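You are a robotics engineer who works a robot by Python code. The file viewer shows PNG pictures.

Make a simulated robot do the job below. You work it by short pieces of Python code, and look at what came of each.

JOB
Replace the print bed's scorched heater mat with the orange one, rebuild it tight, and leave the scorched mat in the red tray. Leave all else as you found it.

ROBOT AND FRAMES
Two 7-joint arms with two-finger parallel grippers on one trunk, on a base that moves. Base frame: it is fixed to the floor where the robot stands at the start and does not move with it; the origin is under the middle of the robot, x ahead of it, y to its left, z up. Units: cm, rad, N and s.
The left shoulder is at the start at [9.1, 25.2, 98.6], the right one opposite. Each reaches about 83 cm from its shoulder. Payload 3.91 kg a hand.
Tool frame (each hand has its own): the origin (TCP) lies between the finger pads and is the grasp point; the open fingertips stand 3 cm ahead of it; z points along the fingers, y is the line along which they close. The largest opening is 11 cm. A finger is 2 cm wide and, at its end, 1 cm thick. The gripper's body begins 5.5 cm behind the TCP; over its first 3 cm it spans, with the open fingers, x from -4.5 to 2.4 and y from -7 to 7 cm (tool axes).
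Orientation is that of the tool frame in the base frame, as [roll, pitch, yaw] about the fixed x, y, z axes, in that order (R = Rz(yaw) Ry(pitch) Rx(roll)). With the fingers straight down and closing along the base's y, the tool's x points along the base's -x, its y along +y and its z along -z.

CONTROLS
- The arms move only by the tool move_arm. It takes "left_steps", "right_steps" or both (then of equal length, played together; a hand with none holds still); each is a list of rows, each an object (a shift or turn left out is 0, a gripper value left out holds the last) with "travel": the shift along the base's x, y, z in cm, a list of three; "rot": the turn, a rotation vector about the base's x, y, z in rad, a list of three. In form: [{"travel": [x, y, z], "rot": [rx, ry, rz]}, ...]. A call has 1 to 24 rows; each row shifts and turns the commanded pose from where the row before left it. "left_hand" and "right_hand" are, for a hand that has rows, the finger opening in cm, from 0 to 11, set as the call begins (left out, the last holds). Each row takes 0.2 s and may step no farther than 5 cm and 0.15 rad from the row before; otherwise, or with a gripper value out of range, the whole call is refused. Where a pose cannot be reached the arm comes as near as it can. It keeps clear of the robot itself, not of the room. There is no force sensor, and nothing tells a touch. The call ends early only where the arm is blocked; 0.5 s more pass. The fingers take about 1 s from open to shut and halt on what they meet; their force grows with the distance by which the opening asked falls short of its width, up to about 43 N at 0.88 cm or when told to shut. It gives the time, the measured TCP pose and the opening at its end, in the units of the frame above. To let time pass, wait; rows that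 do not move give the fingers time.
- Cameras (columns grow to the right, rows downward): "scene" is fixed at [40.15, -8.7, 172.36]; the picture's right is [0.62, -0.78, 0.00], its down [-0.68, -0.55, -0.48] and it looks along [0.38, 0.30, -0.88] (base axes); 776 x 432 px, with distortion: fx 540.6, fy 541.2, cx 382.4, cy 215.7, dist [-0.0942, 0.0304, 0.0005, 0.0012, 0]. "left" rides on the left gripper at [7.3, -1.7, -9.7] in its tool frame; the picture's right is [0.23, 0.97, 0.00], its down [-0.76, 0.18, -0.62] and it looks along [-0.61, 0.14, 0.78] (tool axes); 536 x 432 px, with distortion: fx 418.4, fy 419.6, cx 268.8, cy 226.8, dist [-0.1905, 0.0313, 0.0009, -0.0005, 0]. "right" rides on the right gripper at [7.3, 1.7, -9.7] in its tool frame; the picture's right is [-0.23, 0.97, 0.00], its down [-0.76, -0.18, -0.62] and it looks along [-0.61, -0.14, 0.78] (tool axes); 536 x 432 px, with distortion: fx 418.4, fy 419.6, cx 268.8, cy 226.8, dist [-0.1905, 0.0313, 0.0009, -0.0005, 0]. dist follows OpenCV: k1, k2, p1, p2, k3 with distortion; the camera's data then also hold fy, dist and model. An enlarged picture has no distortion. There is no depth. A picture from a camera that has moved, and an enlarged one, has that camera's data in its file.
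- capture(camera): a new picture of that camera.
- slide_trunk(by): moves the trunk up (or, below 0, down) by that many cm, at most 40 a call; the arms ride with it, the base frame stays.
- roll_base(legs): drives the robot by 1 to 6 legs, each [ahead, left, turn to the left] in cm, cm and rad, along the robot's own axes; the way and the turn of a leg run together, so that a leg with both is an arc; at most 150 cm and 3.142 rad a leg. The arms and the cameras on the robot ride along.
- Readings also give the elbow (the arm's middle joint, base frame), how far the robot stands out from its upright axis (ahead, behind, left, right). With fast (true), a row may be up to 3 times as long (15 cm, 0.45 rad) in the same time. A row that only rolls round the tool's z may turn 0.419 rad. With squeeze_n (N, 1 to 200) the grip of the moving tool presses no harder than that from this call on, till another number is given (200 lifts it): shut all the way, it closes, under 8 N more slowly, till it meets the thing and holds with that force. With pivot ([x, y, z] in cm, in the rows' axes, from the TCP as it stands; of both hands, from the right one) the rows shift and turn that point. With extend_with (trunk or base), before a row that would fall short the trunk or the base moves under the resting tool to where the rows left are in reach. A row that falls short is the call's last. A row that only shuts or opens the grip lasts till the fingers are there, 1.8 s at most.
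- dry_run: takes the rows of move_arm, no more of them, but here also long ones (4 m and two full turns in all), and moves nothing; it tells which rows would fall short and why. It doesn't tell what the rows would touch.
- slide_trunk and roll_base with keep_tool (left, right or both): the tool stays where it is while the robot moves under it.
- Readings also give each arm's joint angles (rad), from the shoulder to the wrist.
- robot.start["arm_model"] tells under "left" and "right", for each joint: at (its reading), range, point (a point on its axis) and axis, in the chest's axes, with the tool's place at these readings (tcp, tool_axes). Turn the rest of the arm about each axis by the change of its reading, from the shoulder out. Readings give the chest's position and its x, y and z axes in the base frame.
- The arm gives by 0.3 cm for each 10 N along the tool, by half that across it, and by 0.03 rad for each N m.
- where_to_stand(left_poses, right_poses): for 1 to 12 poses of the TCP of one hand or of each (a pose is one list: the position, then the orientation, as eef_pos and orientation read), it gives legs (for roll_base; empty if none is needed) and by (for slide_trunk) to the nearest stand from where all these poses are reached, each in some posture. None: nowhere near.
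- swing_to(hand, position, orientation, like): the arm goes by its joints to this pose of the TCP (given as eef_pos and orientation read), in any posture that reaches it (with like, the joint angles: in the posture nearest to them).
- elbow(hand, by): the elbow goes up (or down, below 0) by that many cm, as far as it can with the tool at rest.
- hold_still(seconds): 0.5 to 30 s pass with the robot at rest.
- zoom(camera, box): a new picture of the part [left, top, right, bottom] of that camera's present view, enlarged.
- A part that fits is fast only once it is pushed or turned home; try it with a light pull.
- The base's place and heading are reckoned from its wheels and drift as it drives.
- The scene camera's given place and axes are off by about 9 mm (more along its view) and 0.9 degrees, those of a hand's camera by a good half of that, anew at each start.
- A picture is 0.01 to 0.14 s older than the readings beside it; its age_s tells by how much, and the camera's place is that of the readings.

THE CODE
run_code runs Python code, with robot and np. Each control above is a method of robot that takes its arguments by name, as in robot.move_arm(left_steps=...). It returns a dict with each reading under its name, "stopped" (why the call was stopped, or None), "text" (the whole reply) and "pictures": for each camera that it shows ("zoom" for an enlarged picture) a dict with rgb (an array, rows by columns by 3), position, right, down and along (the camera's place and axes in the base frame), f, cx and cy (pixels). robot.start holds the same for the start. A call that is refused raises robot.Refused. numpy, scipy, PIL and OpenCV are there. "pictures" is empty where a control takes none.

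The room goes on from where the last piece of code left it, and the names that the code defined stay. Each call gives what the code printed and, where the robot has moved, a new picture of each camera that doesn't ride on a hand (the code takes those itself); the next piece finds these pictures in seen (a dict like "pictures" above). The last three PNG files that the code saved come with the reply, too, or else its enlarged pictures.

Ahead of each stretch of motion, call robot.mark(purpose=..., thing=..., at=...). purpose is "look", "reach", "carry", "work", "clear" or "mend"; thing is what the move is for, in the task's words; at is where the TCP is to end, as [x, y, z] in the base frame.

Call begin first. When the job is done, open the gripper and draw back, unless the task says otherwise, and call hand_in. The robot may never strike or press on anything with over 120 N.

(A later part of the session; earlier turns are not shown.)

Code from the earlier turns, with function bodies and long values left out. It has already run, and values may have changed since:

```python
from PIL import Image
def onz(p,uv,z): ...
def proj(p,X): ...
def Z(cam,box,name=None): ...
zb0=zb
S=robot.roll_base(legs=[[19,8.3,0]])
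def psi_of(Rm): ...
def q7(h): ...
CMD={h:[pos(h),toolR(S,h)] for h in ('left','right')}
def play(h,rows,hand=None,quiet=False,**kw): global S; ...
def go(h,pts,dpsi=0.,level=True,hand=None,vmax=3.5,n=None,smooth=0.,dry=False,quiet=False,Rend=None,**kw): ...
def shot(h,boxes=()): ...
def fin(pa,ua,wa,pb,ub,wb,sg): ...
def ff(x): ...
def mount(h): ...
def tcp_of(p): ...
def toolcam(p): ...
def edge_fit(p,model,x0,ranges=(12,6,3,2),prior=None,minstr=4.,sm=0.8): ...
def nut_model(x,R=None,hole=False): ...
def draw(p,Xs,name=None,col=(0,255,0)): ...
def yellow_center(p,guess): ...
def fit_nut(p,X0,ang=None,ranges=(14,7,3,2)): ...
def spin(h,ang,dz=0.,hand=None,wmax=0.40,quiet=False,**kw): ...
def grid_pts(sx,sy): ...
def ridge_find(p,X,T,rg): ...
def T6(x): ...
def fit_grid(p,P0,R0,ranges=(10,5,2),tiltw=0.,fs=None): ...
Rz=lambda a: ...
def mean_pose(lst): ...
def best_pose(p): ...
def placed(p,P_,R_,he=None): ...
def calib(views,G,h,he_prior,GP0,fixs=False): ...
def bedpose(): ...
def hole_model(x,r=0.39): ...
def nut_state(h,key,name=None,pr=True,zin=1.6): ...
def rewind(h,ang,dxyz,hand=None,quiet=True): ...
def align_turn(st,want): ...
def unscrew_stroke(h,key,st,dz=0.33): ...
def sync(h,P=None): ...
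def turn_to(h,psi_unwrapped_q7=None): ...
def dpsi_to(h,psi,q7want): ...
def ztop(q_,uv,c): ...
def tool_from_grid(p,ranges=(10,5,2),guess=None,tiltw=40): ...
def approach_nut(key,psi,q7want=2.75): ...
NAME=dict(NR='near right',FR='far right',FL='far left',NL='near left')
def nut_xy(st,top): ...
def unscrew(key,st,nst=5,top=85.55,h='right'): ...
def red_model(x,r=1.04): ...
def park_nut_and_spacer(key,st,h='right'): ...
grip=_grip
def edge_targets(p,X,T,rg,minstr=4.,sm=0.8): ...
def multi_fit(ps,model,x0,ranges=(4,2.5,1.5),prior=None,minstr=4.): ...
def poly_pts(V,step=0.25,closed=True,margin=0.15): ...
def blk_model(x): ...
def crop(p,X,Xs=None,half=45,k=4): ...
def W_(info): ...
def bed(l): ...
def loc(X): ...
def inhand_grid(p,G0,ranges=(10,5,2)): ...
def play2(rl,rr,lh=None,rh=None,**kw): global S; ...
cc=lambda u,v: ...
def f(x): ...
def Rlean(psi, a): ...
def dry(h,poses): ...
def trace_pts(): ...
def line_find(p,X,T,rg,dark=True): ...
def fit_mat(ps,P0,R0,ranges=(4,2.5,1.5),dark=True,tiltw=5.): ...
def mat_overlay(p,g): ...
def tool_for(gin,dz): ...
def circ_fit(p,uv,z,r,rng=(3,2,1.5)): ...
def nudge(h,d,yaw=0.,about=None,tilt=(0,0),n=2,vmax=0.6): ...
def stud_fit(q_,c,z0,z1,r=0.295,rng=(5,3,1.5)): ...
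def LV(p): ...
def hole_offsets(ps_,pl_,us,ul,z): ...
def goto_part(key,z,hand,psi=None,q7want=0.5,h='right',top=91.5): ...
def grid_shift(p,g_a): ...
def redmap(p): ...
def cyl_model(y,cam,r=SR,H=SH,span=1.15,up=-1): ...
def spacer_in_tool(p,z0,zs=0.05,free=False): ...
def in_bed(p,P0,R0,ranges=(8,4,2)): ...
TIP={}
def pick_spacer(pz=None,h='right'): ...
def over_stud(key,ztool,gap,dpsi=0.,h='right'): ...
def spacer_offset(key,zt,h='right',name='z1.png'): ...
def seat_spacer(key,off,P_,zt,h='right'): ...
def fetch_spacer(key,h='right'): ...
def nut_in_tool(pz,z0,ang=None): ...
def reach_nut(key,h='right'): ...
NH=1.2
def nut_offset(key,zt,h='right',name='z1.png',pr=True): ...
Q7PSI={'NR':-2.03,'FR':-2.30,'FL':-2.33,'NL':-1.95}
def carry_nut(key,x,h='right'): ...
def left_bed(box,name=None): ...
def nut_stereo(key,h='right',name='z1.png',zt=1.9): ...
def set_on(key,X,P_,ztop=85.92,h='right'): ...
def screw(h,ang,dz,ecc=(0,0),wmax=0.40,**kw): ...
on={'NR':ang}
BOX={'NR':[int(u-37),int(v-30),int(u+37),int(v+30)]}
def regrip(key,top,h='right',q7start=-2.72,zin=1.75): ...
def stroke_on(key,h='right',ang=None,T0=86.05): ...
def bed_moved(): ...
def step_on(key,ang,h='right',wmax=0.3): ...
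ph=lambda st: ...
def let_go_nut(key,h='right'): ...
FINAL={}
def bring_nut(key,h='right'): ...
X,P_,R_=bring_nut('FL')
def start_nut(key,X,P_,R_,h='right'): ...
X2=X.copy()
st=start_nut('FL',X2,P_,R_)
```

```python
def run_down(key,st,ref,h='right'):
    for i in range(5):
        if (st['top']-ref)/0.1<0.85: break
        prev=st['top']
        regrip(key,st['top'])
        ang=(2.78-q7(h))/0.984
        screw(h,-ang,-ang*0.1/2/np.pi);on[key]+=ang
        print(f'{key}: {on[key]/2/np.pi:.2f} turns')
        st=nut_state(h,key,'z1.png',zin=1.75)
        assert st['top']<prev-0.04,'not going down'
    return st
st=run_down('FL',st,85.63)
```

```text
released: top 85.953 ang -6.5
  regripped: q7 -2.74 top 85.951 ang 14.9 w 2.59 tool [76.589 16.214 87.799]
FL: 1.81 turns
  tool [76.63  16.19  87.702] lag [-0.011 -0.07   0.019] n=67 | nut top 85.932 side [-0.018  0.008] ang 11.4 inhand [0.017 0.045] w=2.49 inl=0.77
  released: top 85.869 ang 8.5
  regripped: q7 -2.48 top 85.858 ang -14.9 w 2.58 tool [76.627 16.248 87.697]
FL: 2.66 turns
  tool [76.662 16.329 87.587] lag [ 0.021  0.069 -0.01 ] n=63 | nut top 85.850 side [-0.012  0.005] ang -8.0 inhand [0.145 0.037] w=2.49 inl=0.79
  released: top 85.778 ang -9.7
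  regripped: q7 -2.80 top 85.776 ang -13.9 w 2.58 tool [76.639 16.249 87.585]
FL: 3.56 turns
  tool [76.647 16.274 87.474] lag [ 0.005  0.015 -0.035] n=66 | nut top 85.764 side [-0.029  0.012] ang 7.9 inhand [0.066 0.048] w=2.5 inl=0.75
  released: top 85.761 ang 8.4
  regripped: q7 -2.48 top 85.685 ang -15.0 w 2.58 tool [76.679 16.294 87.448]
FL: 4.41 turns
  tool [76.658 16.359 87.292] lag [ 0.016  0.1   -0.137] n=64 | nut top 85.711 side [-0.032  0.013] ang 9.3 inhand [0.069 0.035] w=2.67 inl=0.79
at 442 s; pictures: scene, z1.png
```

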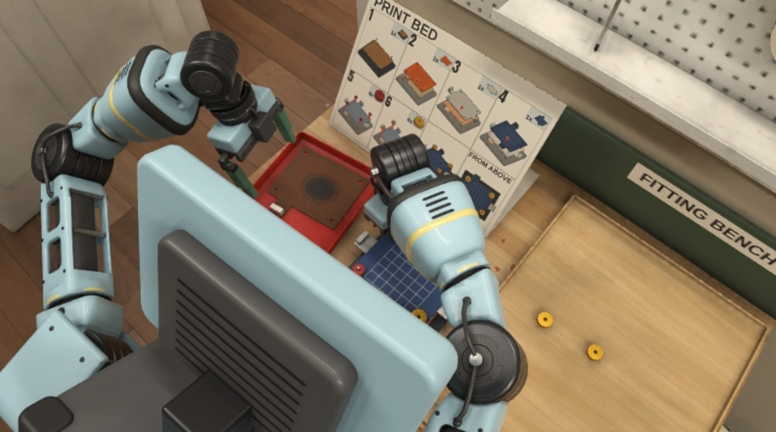

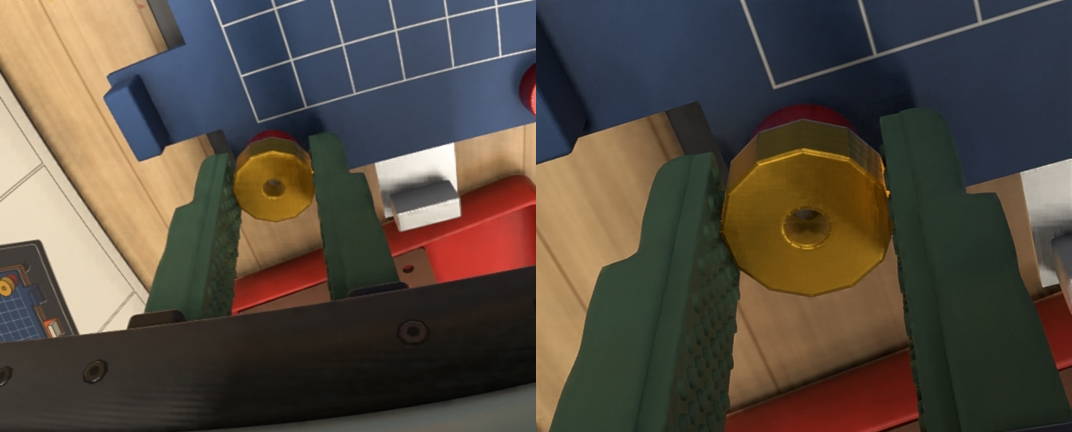

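```python
print('phase',ph(st),q7('right'))
st=step_on('FL',np.radians(11),wmax=0.2);print('phase',ph(st))
```

```text
phase 11.432293037127108 2.824
FL: 4.440 turns; lag read 0.017 grid 0.032; w 2.69; in-hand ang -1.4; top 85.709; bed [ 0.002 -0.054 -0.009  0.   ]
phase 10.443343154199574
at 442 s; pictures: scene, z1.png
```

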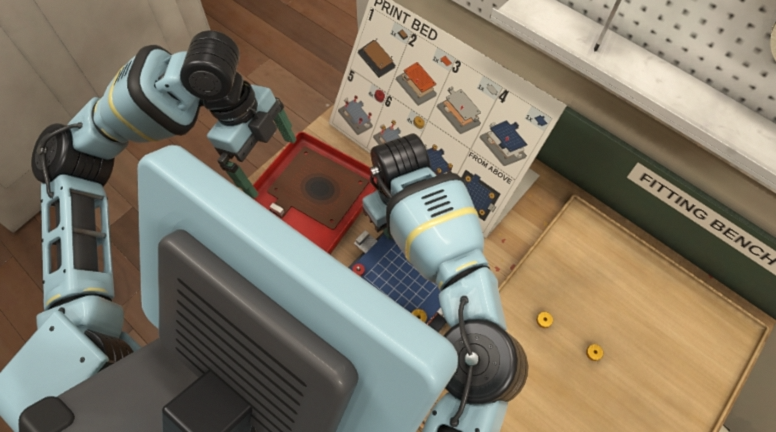

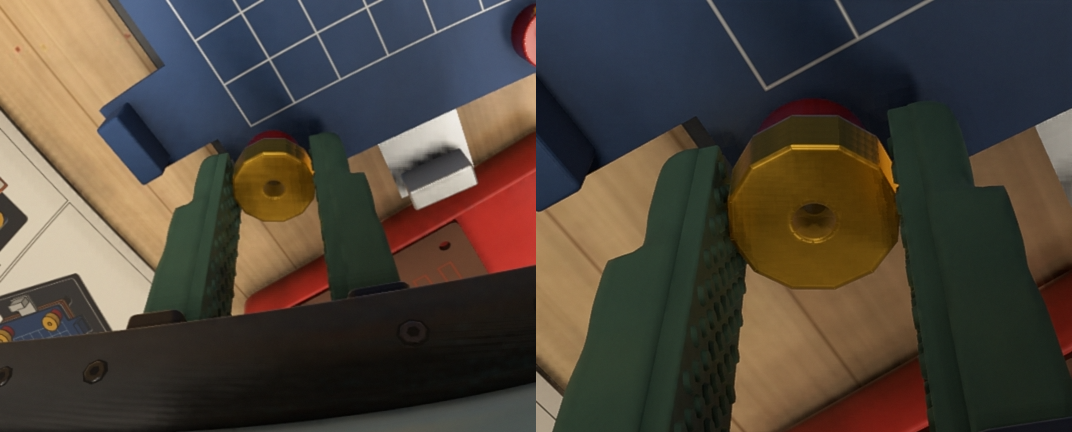

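```python
let_go_nut('FL')
X,P_,R_=bring_nut('FR')
```

```text
released: top 85.631 phase 10.8
right p=[ 80.06 -14.06  81.61] psi=2.877 tilt=(-0.0003,0.0028) w=3.86 q=[ 2.293  0.623 -1.641  1.415 -1.497  1.56  -2.086] stop=None t=451.0 | err [-0.24 -0.06  0.03] [0.003 0.    0.004]
nut before grip [-0.08   0.113  1.975 -0.252] -14.466415797736202 {'n': 71, 'N': 72, 'med': 0.29, 'inl': 0.87} [ 0.13   0.155  1.641 -0.252]
right p=[75.43  2.65 88.87] psi=-2.294 tilt=(-0.0056,0.0036) w=2.57 q=[ 2.374  0.295 -1.525  1.417 -1.424  1.686 -2.85 ] stop=None t=454.0 | err [-0.222 -0.061  0.122] [0.004 0.006 0.006]
FR nut top [75.506  2.653 86.922] [0.018, 0.018] off tip [-0.147 -0.057] in tool [-0.049  0.007  1.834] {'n': [54], 'med': 0.2, 'inl': 0.93}
at 454 s; pictures: scene, z1.png
```

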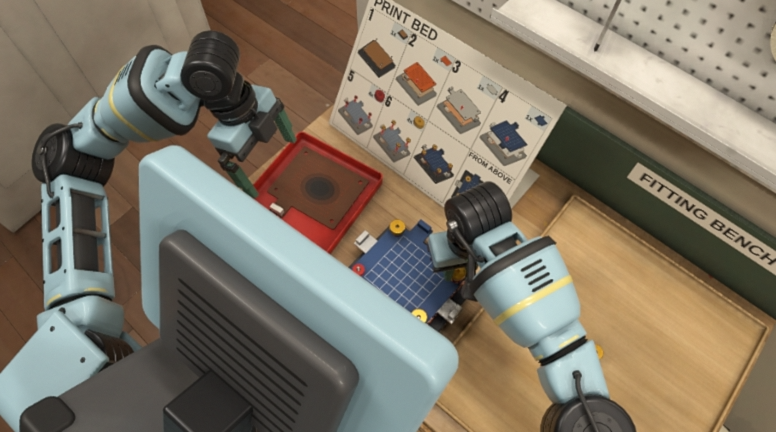

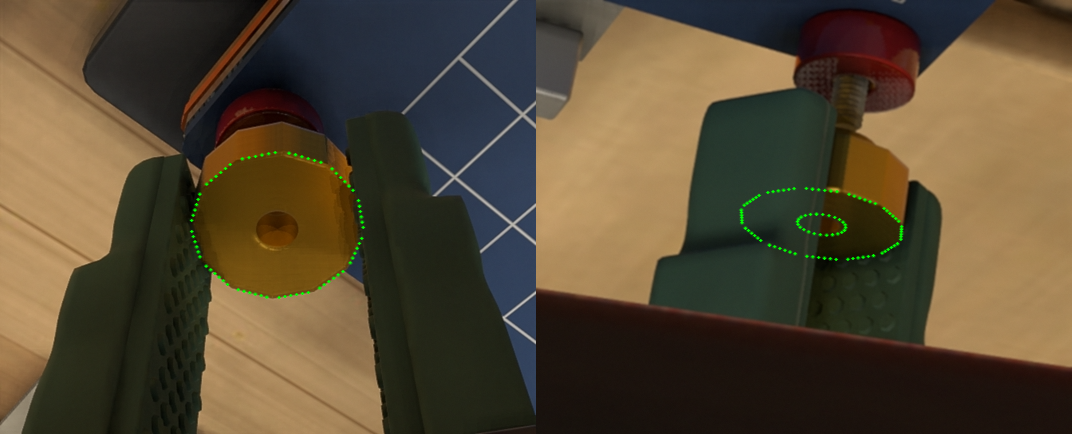

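```python
def run_down(key,st,h='right'):
    for i in range(3):
        prev=st['top']
        regrip(key,st['top'])
        ang=(2.78-q7(h))/0.984
        screw(h,-ang,-ang*0.1/2/np.pi);on[key]+=ang
        print(f'{key}: {on[key]/2/np.pi:.2f} turns')
        st=nut_state(h,key,'z1.png',zin=1.75)
        assert st['top']<prev-0.02,'not going down'
    return st
st=start_nut('FR',X,P_,R_)
st=run_down('FR',st)
```

```text
right p=[75.58  2.73 87.96] psi=-2.297 tilt=(-0.0053,-0.0006) w=2.51 q=[ 2.361  0.295 -1.532  1.415 -1.435  1.676 -2.852] stop=None t=455.0 | err [-0.052  0.059  0.206] [-0.001  0.005  0.003]
  tool [75.642  2.689 87.941] lag [0.01  0.018 0.188] n=160 | nut top 86.068 side [-0.007  0.009] ang -8.9 inhand [0.139 0.054] w=2.51 inl=0.85
nut [75.625  2.705 86.108] [-0.027 -0.006]
  tool [75.649  2.704 87.819] lag [0.013 0.025 0.165] n=123 | nut top 86.026 side [-0.014  0.005] ang -8.5 inhand [0.105 0.036] w=2.49 inl=0.59
  released: top 86.033 ang -7.7
  regripped: q7 -2.77 top 85.979 ang -14.8 w 2.57 tool [75.695  2.733 87.812]
FR: 1.81 turns
  tool [75.657  2.759 87.7  ] lag [0.004 0.049 0.013] n=118 | nut top 85.942 side [-0.026  0.01 ] ang 3.6 inhand [0.133 0.045] w=2.48 inl=0.65
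  released: top 85.955 ang 8.6
  regripped: q7 -2.47 top 85.944 ang 14.9 w 2.55 tool [75.692  2.707 87.721]
FR: 2.66 turns
  tool [75.654  2.745 87.647] lag [0.001 0.035 0.039] n=120 | nut top 85.863 side [-0.031  0.011] ang -14.0 inhand [0.142 0.051] w=2.54 inl=0.66
  released: top 85.856 ang 11.1
  regripped: q7 -2.96 top 85.798 ang -10.5 w 2.64 tool [75.634  2.705 87.66 ]
FR: 3.59 turns
  tool [75.642  2.725 87.536] lag [-0.01   0.014  0.016] n=115 | nut top 85.763 side [-0.028  0.011] ang -7.3 inhand [0.112 0.045] w=2.64 inl=0.67
at 483 s; pictures: scene, z2.png, z1.png
```

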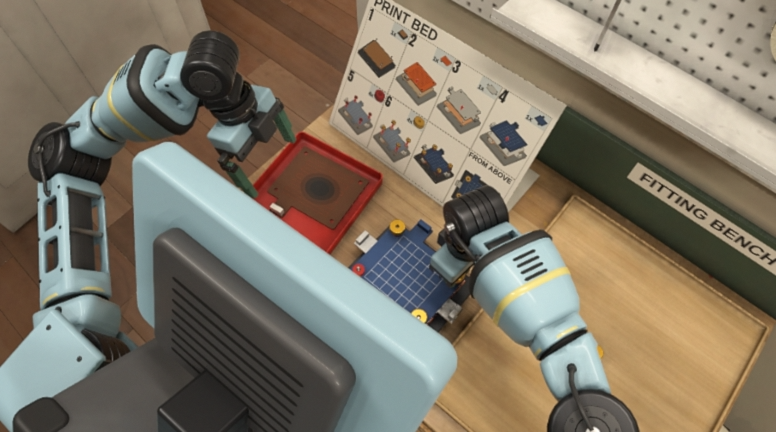

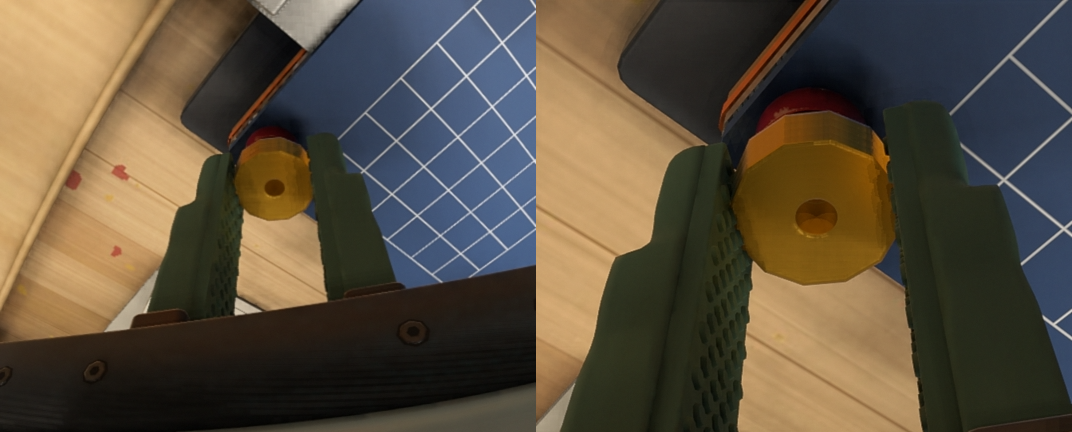

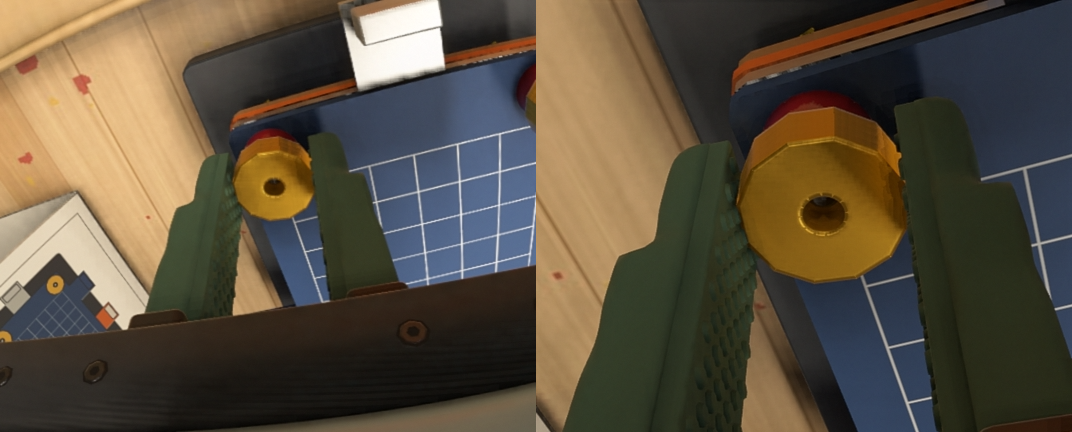

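```python
def finish(key,st,h='right'):
    regrip(key,st['top']-0.05)
    ang=min(4.22*2*np.pi-on[key],(2.4-q7(h))/0.984)
    st=step_on(key,ang,wmax=0.36);print('phase',ph(st))
    for i in range(3):
        if q7(h)>2.62: print('wrist at its end');break
        a=ph(st);st=step_on(key,np.radians(17),wmax=0.2);d=(ph(st)-a+15)%30-15;print('phase',ph(st),'moved',d)
        if abs(d)<3.5: print('tight');break
    return st
st=finish('FR',st)
```

```text
released: top 85.770 ang -11.3
  regripped: q7 -2.83 top 85.709 ang -14.1 w 2.68 tool [75.647  2.701 87.484]
FR: 4.220 turns; lag read 0.028 grid 0.048; w 2.59; in-hand ang -14.9; top 85.670; bed [ 0.01  -0.03   0.013  0.   ]
phase 15.943896844430244
FR: 4.267 turns; lag read 0.012 grid 0.024; w 2.69; in-hand ang -3.4; top 85.676; bed [ 0.013 -0.052  0.003  0.   ]
phase 16.082484654285746 moved 0.1385878098555029
tight
at 492 s; pictures: scene, z1.png
```

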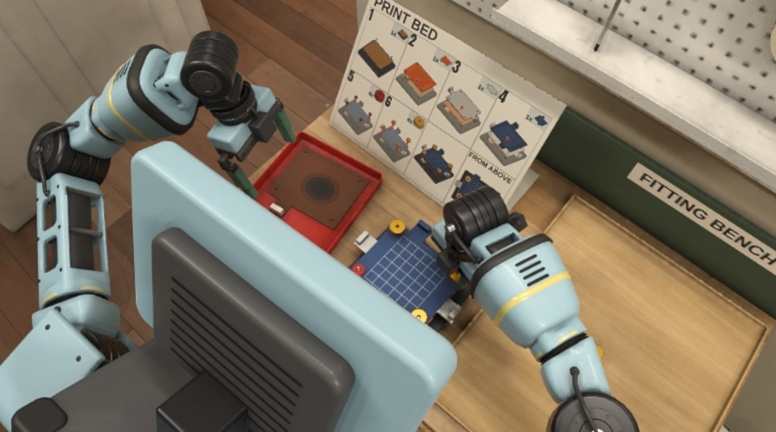

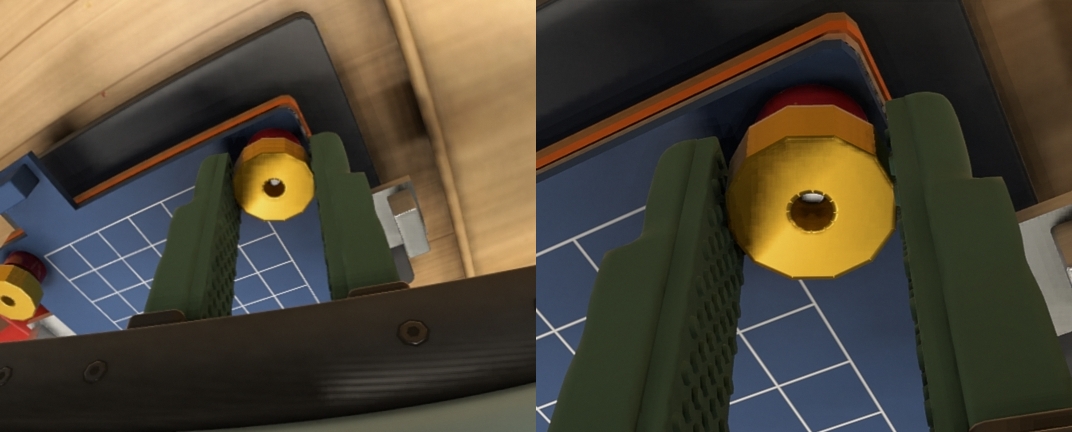

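```python
let_go_nut('FR')
Q7PSI['NL']=-2.02
X,P_,R_=bring_nut('NL')
```

```text
released: top 85.704 phase 15.7
right p=[ 80.37 -23.96  81.58] psi=3.069 tilt=(0.0033,0.0044) w=3.85 q=[ 2.258  0.798 -1.604  1.386 -1.534  1.58  -2.478] stop=None t=498.0 | err [0.07 0.04 0.  ] [ 0.004 -0.003  0.006]
nut before grip [-0.058 -0.023  1.901  0.228] 13.049122657531047 {'n': 72, 'N': 72, 'med': 0.2, 'inl': 0.82} [0.162 0.025 1.552 0.228]
right p=[66.18 17.11 88.63] psi=-2.013 tilt=(0.0003,0.0021) w=2.53 q=[ 2.386 -0.021 -1.508  1.438 -1.403  1.649 -2.796] stop=None t=502.8 | err [-0.087  0.077 -0.038] [ 0.002 -0.     0.007]
NL nut top [66.319 17.051 86.859] [0.015, 0.015] off tip [0.052 0.018] in tool [-0.005  0.039  1.711] {'n': [71], 'med': 0.45, 'inl': 0.9}
at 503 s; pictures: scene, z1.png
```

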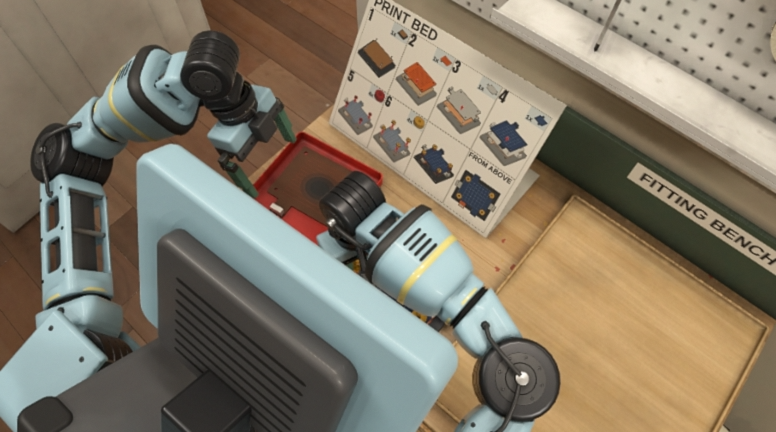

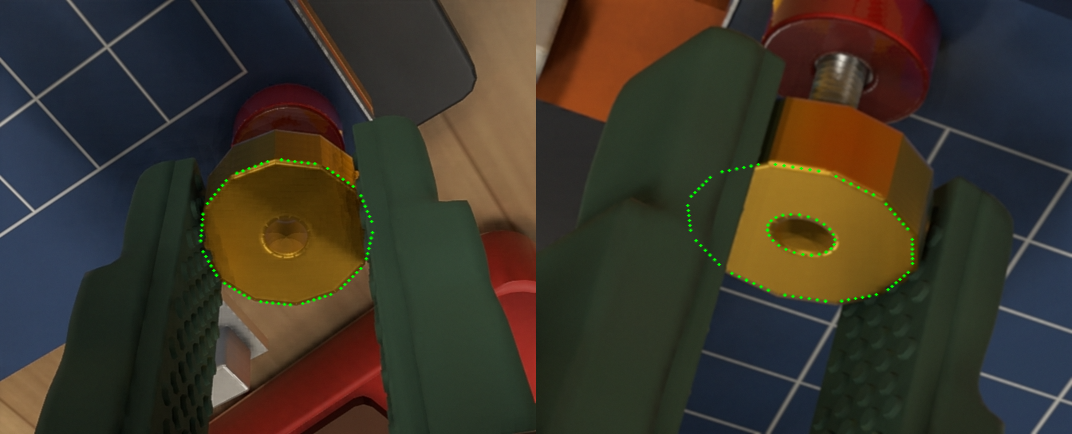

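```python
st=start_nut('NL',X,P_,R_)
st=run_down('NL',st)
```

```text
right p=[66.23 17.   87.89] psi=-2.014 tilt=(-0.0015,0.0029) w=2.53 q=[ 2.372 -0.019 -1.518  1.443 -1.412  1.639 -2.794] stop=None t=504.1 | err [-0.072 -0.021  0.259] [0.003 0.001 0.006]
  tool [66.251 17.005 87.811] lag [-0.052 -0.017  0.18 ] n=152 | nut top 86.123 side [-0.017  0.013] ang 5.2 inhand [0.017 0.036] w=2.53 inl=0.85
nut [66.259 17.058 86.1  ] [-0.008  0.025]
  tool [66.273 17.003 87.732] lag [-0.052 -0.022  0.201] n=92 | nut top 85.956 side [-0.021  0.001] ang 5.9 inhand [0.071 0.047] w=2.53 inl=0.92
  released: top 85.961 ang 5.9
  regripped: q7 -2.53 top 85.972 ang -14.2 w 2.57 tool [66.264 17.036 87.708]
NL: 1.76 turns
  tool [66.265 17.018 87.595] lag [-0.002 -0.014 -0.026] n=90 | nut top 85.870 side [-0.022  0.001] ang -8.8 inhand [0.053 0.04 ] w=2.51 inl=0.89
  released: top 85.872 ang -9.1
  regripped: q7 -2.79 top 85.874 ang -14.9 w 2.59 tool [66.285 17.057 87.582]
NL: 2.66 turns
  tool [66.262 17.044 87.506] lag [-0.005  0.011 -0.024] n=89 | nut top 85.775 side [-0.028  0.001] ang 8.4 inhand [0.075 0.047] w=2.5 inl=0.79
  released: top 85.788 ang 8.6
  regripped: q7 -2.48 top 85.801 ang -14.0 w 2.59 tool [66.244 17.016 87.513]
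NL: 3.51 turns
  tool [66.27  17.013 87.411] lag [ 0.003 -0.02  -0.029] n=91 | nut top 85.692 side [-0.024  0.001] ang -9.7 inhand [0.044 0.041] w=2.51 inl=0.87
at 532 s; pictures: scene, z2.png, z1.png
```

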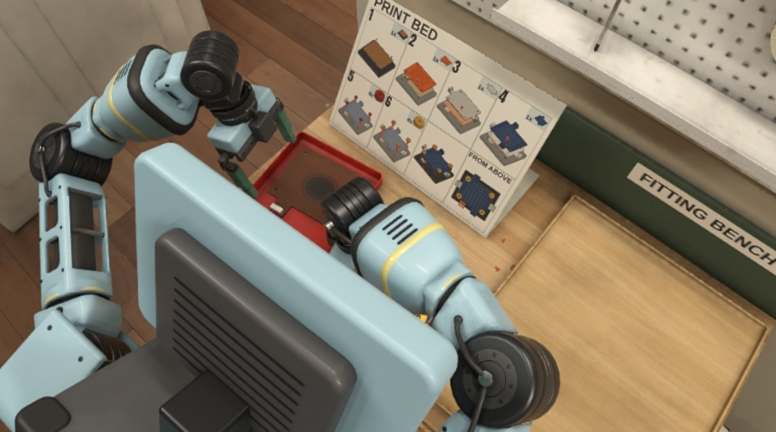

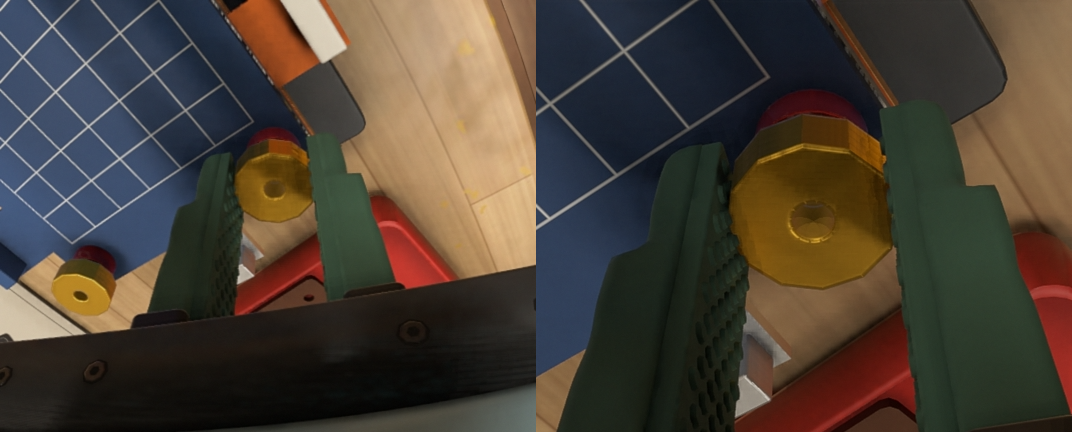

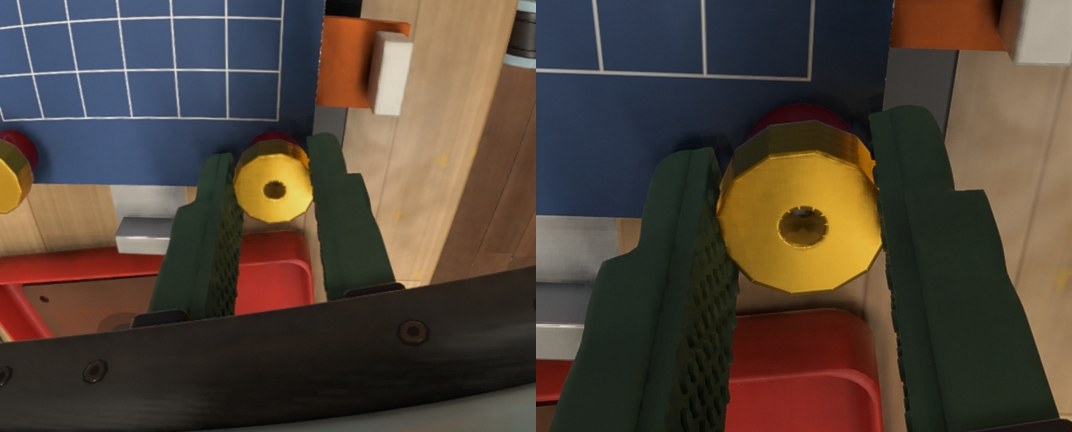

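```python
st=finish('NL',st)
```

```text
released: top 85.698 ang -9.0
  regripped: q7 -2.79 top 85.699 ang -14.5 w 2.62 tool [66.269 17.04  87.413]
NL: 4.220 turns; lag read 0.006 grid 0.019; w 2.67; in-hand ang 7.4; top 85.605; bed [ 0.011  0.01   0.072 -0.001]
phase 12.22184447294972
NL: 4.267 turns; lag read 0.020 grid 0.025; w 2.52; in-hand ang -7.0; top 85.642; bed [ 0.004  0.03   0.056 -0.   ]
phase 10.018479858434683 moved -2.2033646145150367
tight
at 541 s; pictures: scene, z1.png
```

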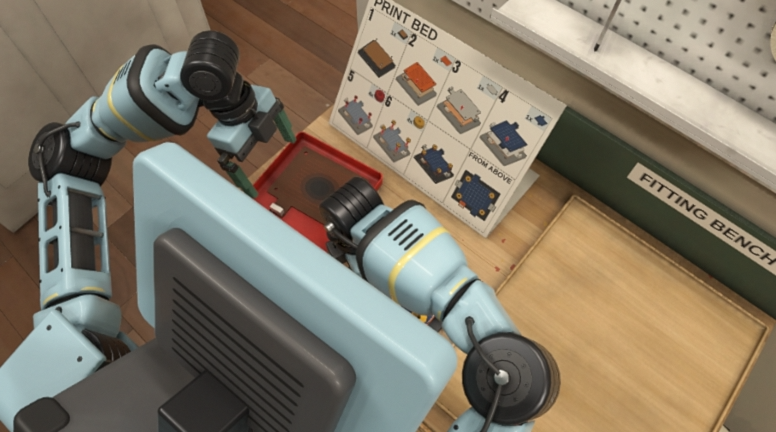

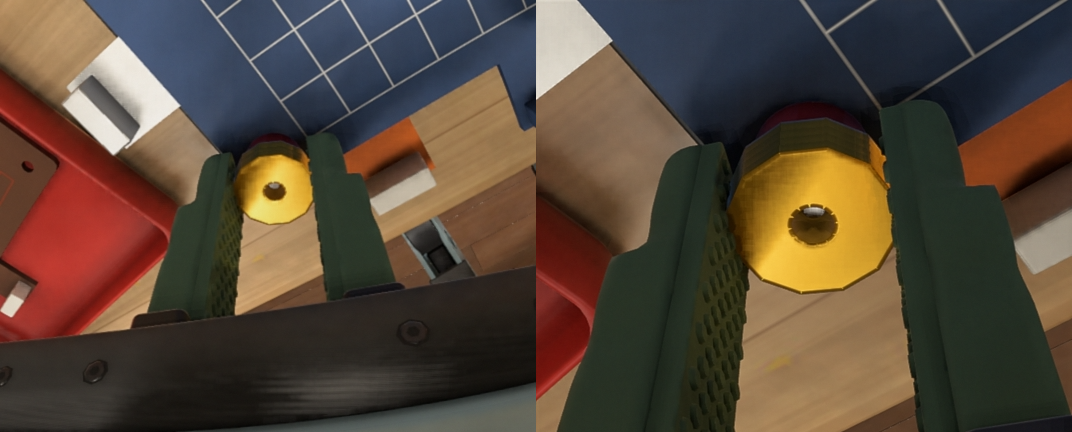

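```python
let_go_nut('NL')
robot.mark(purpose='clear',thing='print bed',at=[62,-24,101])
p0=CMD['right'][0]
go('right',[p0[0],p0[1],91.5],vmax=2.5,quiet=True)
go('right',[[65,10,96],[62,-24,101]],dpsi=dpsi_to('right',1.5,-0.5),hand=11,smooth=5,vmax=3.5)
zf=Z('scene',[325,205,490,365],'z1.png')
for n,uv in dict(NL=(254,169),FL=(360,59),FR=(522,186),NR=(418,305)).items():
    a,qa=fit_nut(zb0,onz(zb0,uv,86.45),None,ranges=(4,2,1.5));b,qb=fit_nut(zf,onz(zf,uv,86.45),None,ranges=(4,2,1.5))
    ua,ub=proj(zb0,a[:3])[0],proj(zf,b[:3])[0];up=proj(zb0,a[:3]+[0,0,1])[0]-ua
    print(n,'px shift',ub-ua,'as height',round(float((ub-ua)@up/(up@up)),3),qb)
lf=Z('left',[110,150,330,330]);rf=shot('right')
Image.fromarray(np.hstack([lf['rgb'][:432],rf['rgb']])).save('z2.png');Z('scene',[220,120,400,275],'z3.png')
```

```text
released: top 85.654 phase 11.6
right p=[ 62.02 -24.11 101.06] psi=1.508 tilt=(-0.0023,0.0052) w=10.95 q=[ 2.602  1.096 -1.395  1.953 -1.171  1.979 -0.546] stop=None t=546.0 | err [ 0.02 -0.11  0.06] [0.005 0.002 0.008]
NL px shift [-0.042 -0.278] as height 0.044 {'n': 72, 'N': 72, 'med': 0.2, 'inl': 1.0}
FL px shift [-0.069 -0.104] as height 0.014 {'n': 72, 'N': 72, 'med': 0.18, 'inl': 1.0}
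FR px shift [-0.153 -0.023] as height -0.004 {'n': 72, 'N': 72, 'med': 0.19, 'inl': 1.0}
NR px shift [-0.034 -0.353] as height 0.063 {'n': 49, 'N': 72, 'med': 0.11, 'inl': 1.0}
at 546 s; pictures: scene, z1.png, z2.png, z3.png
```

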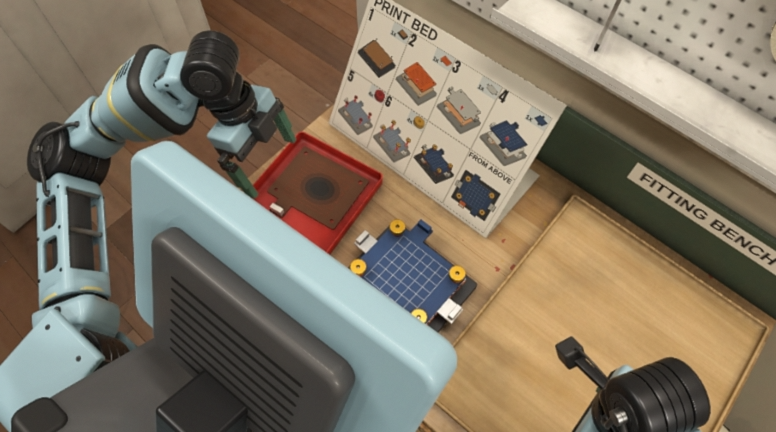

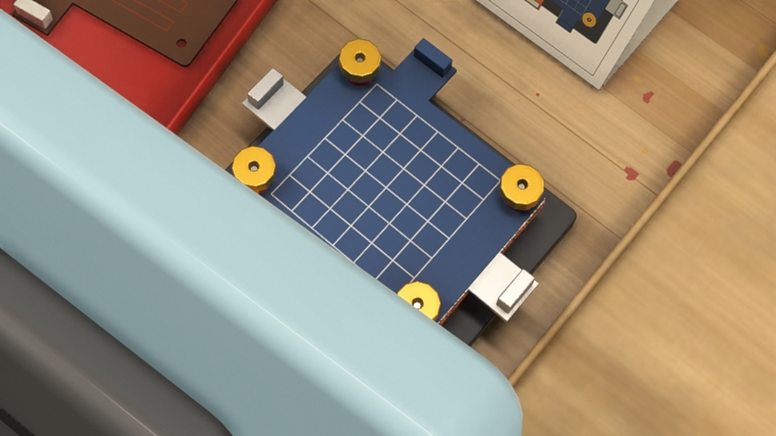

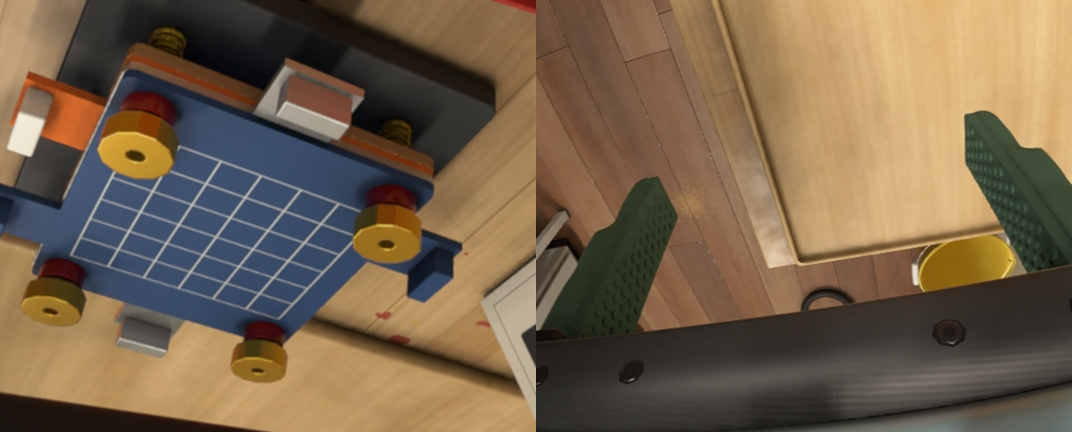

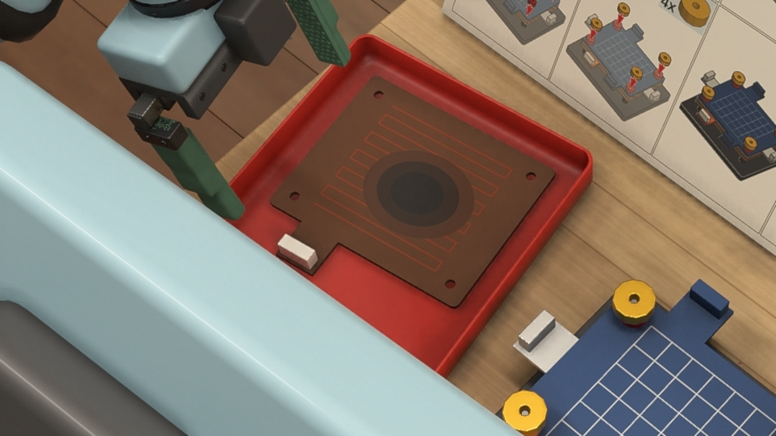

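Request:
hand_in()

```text
Handed in.
```

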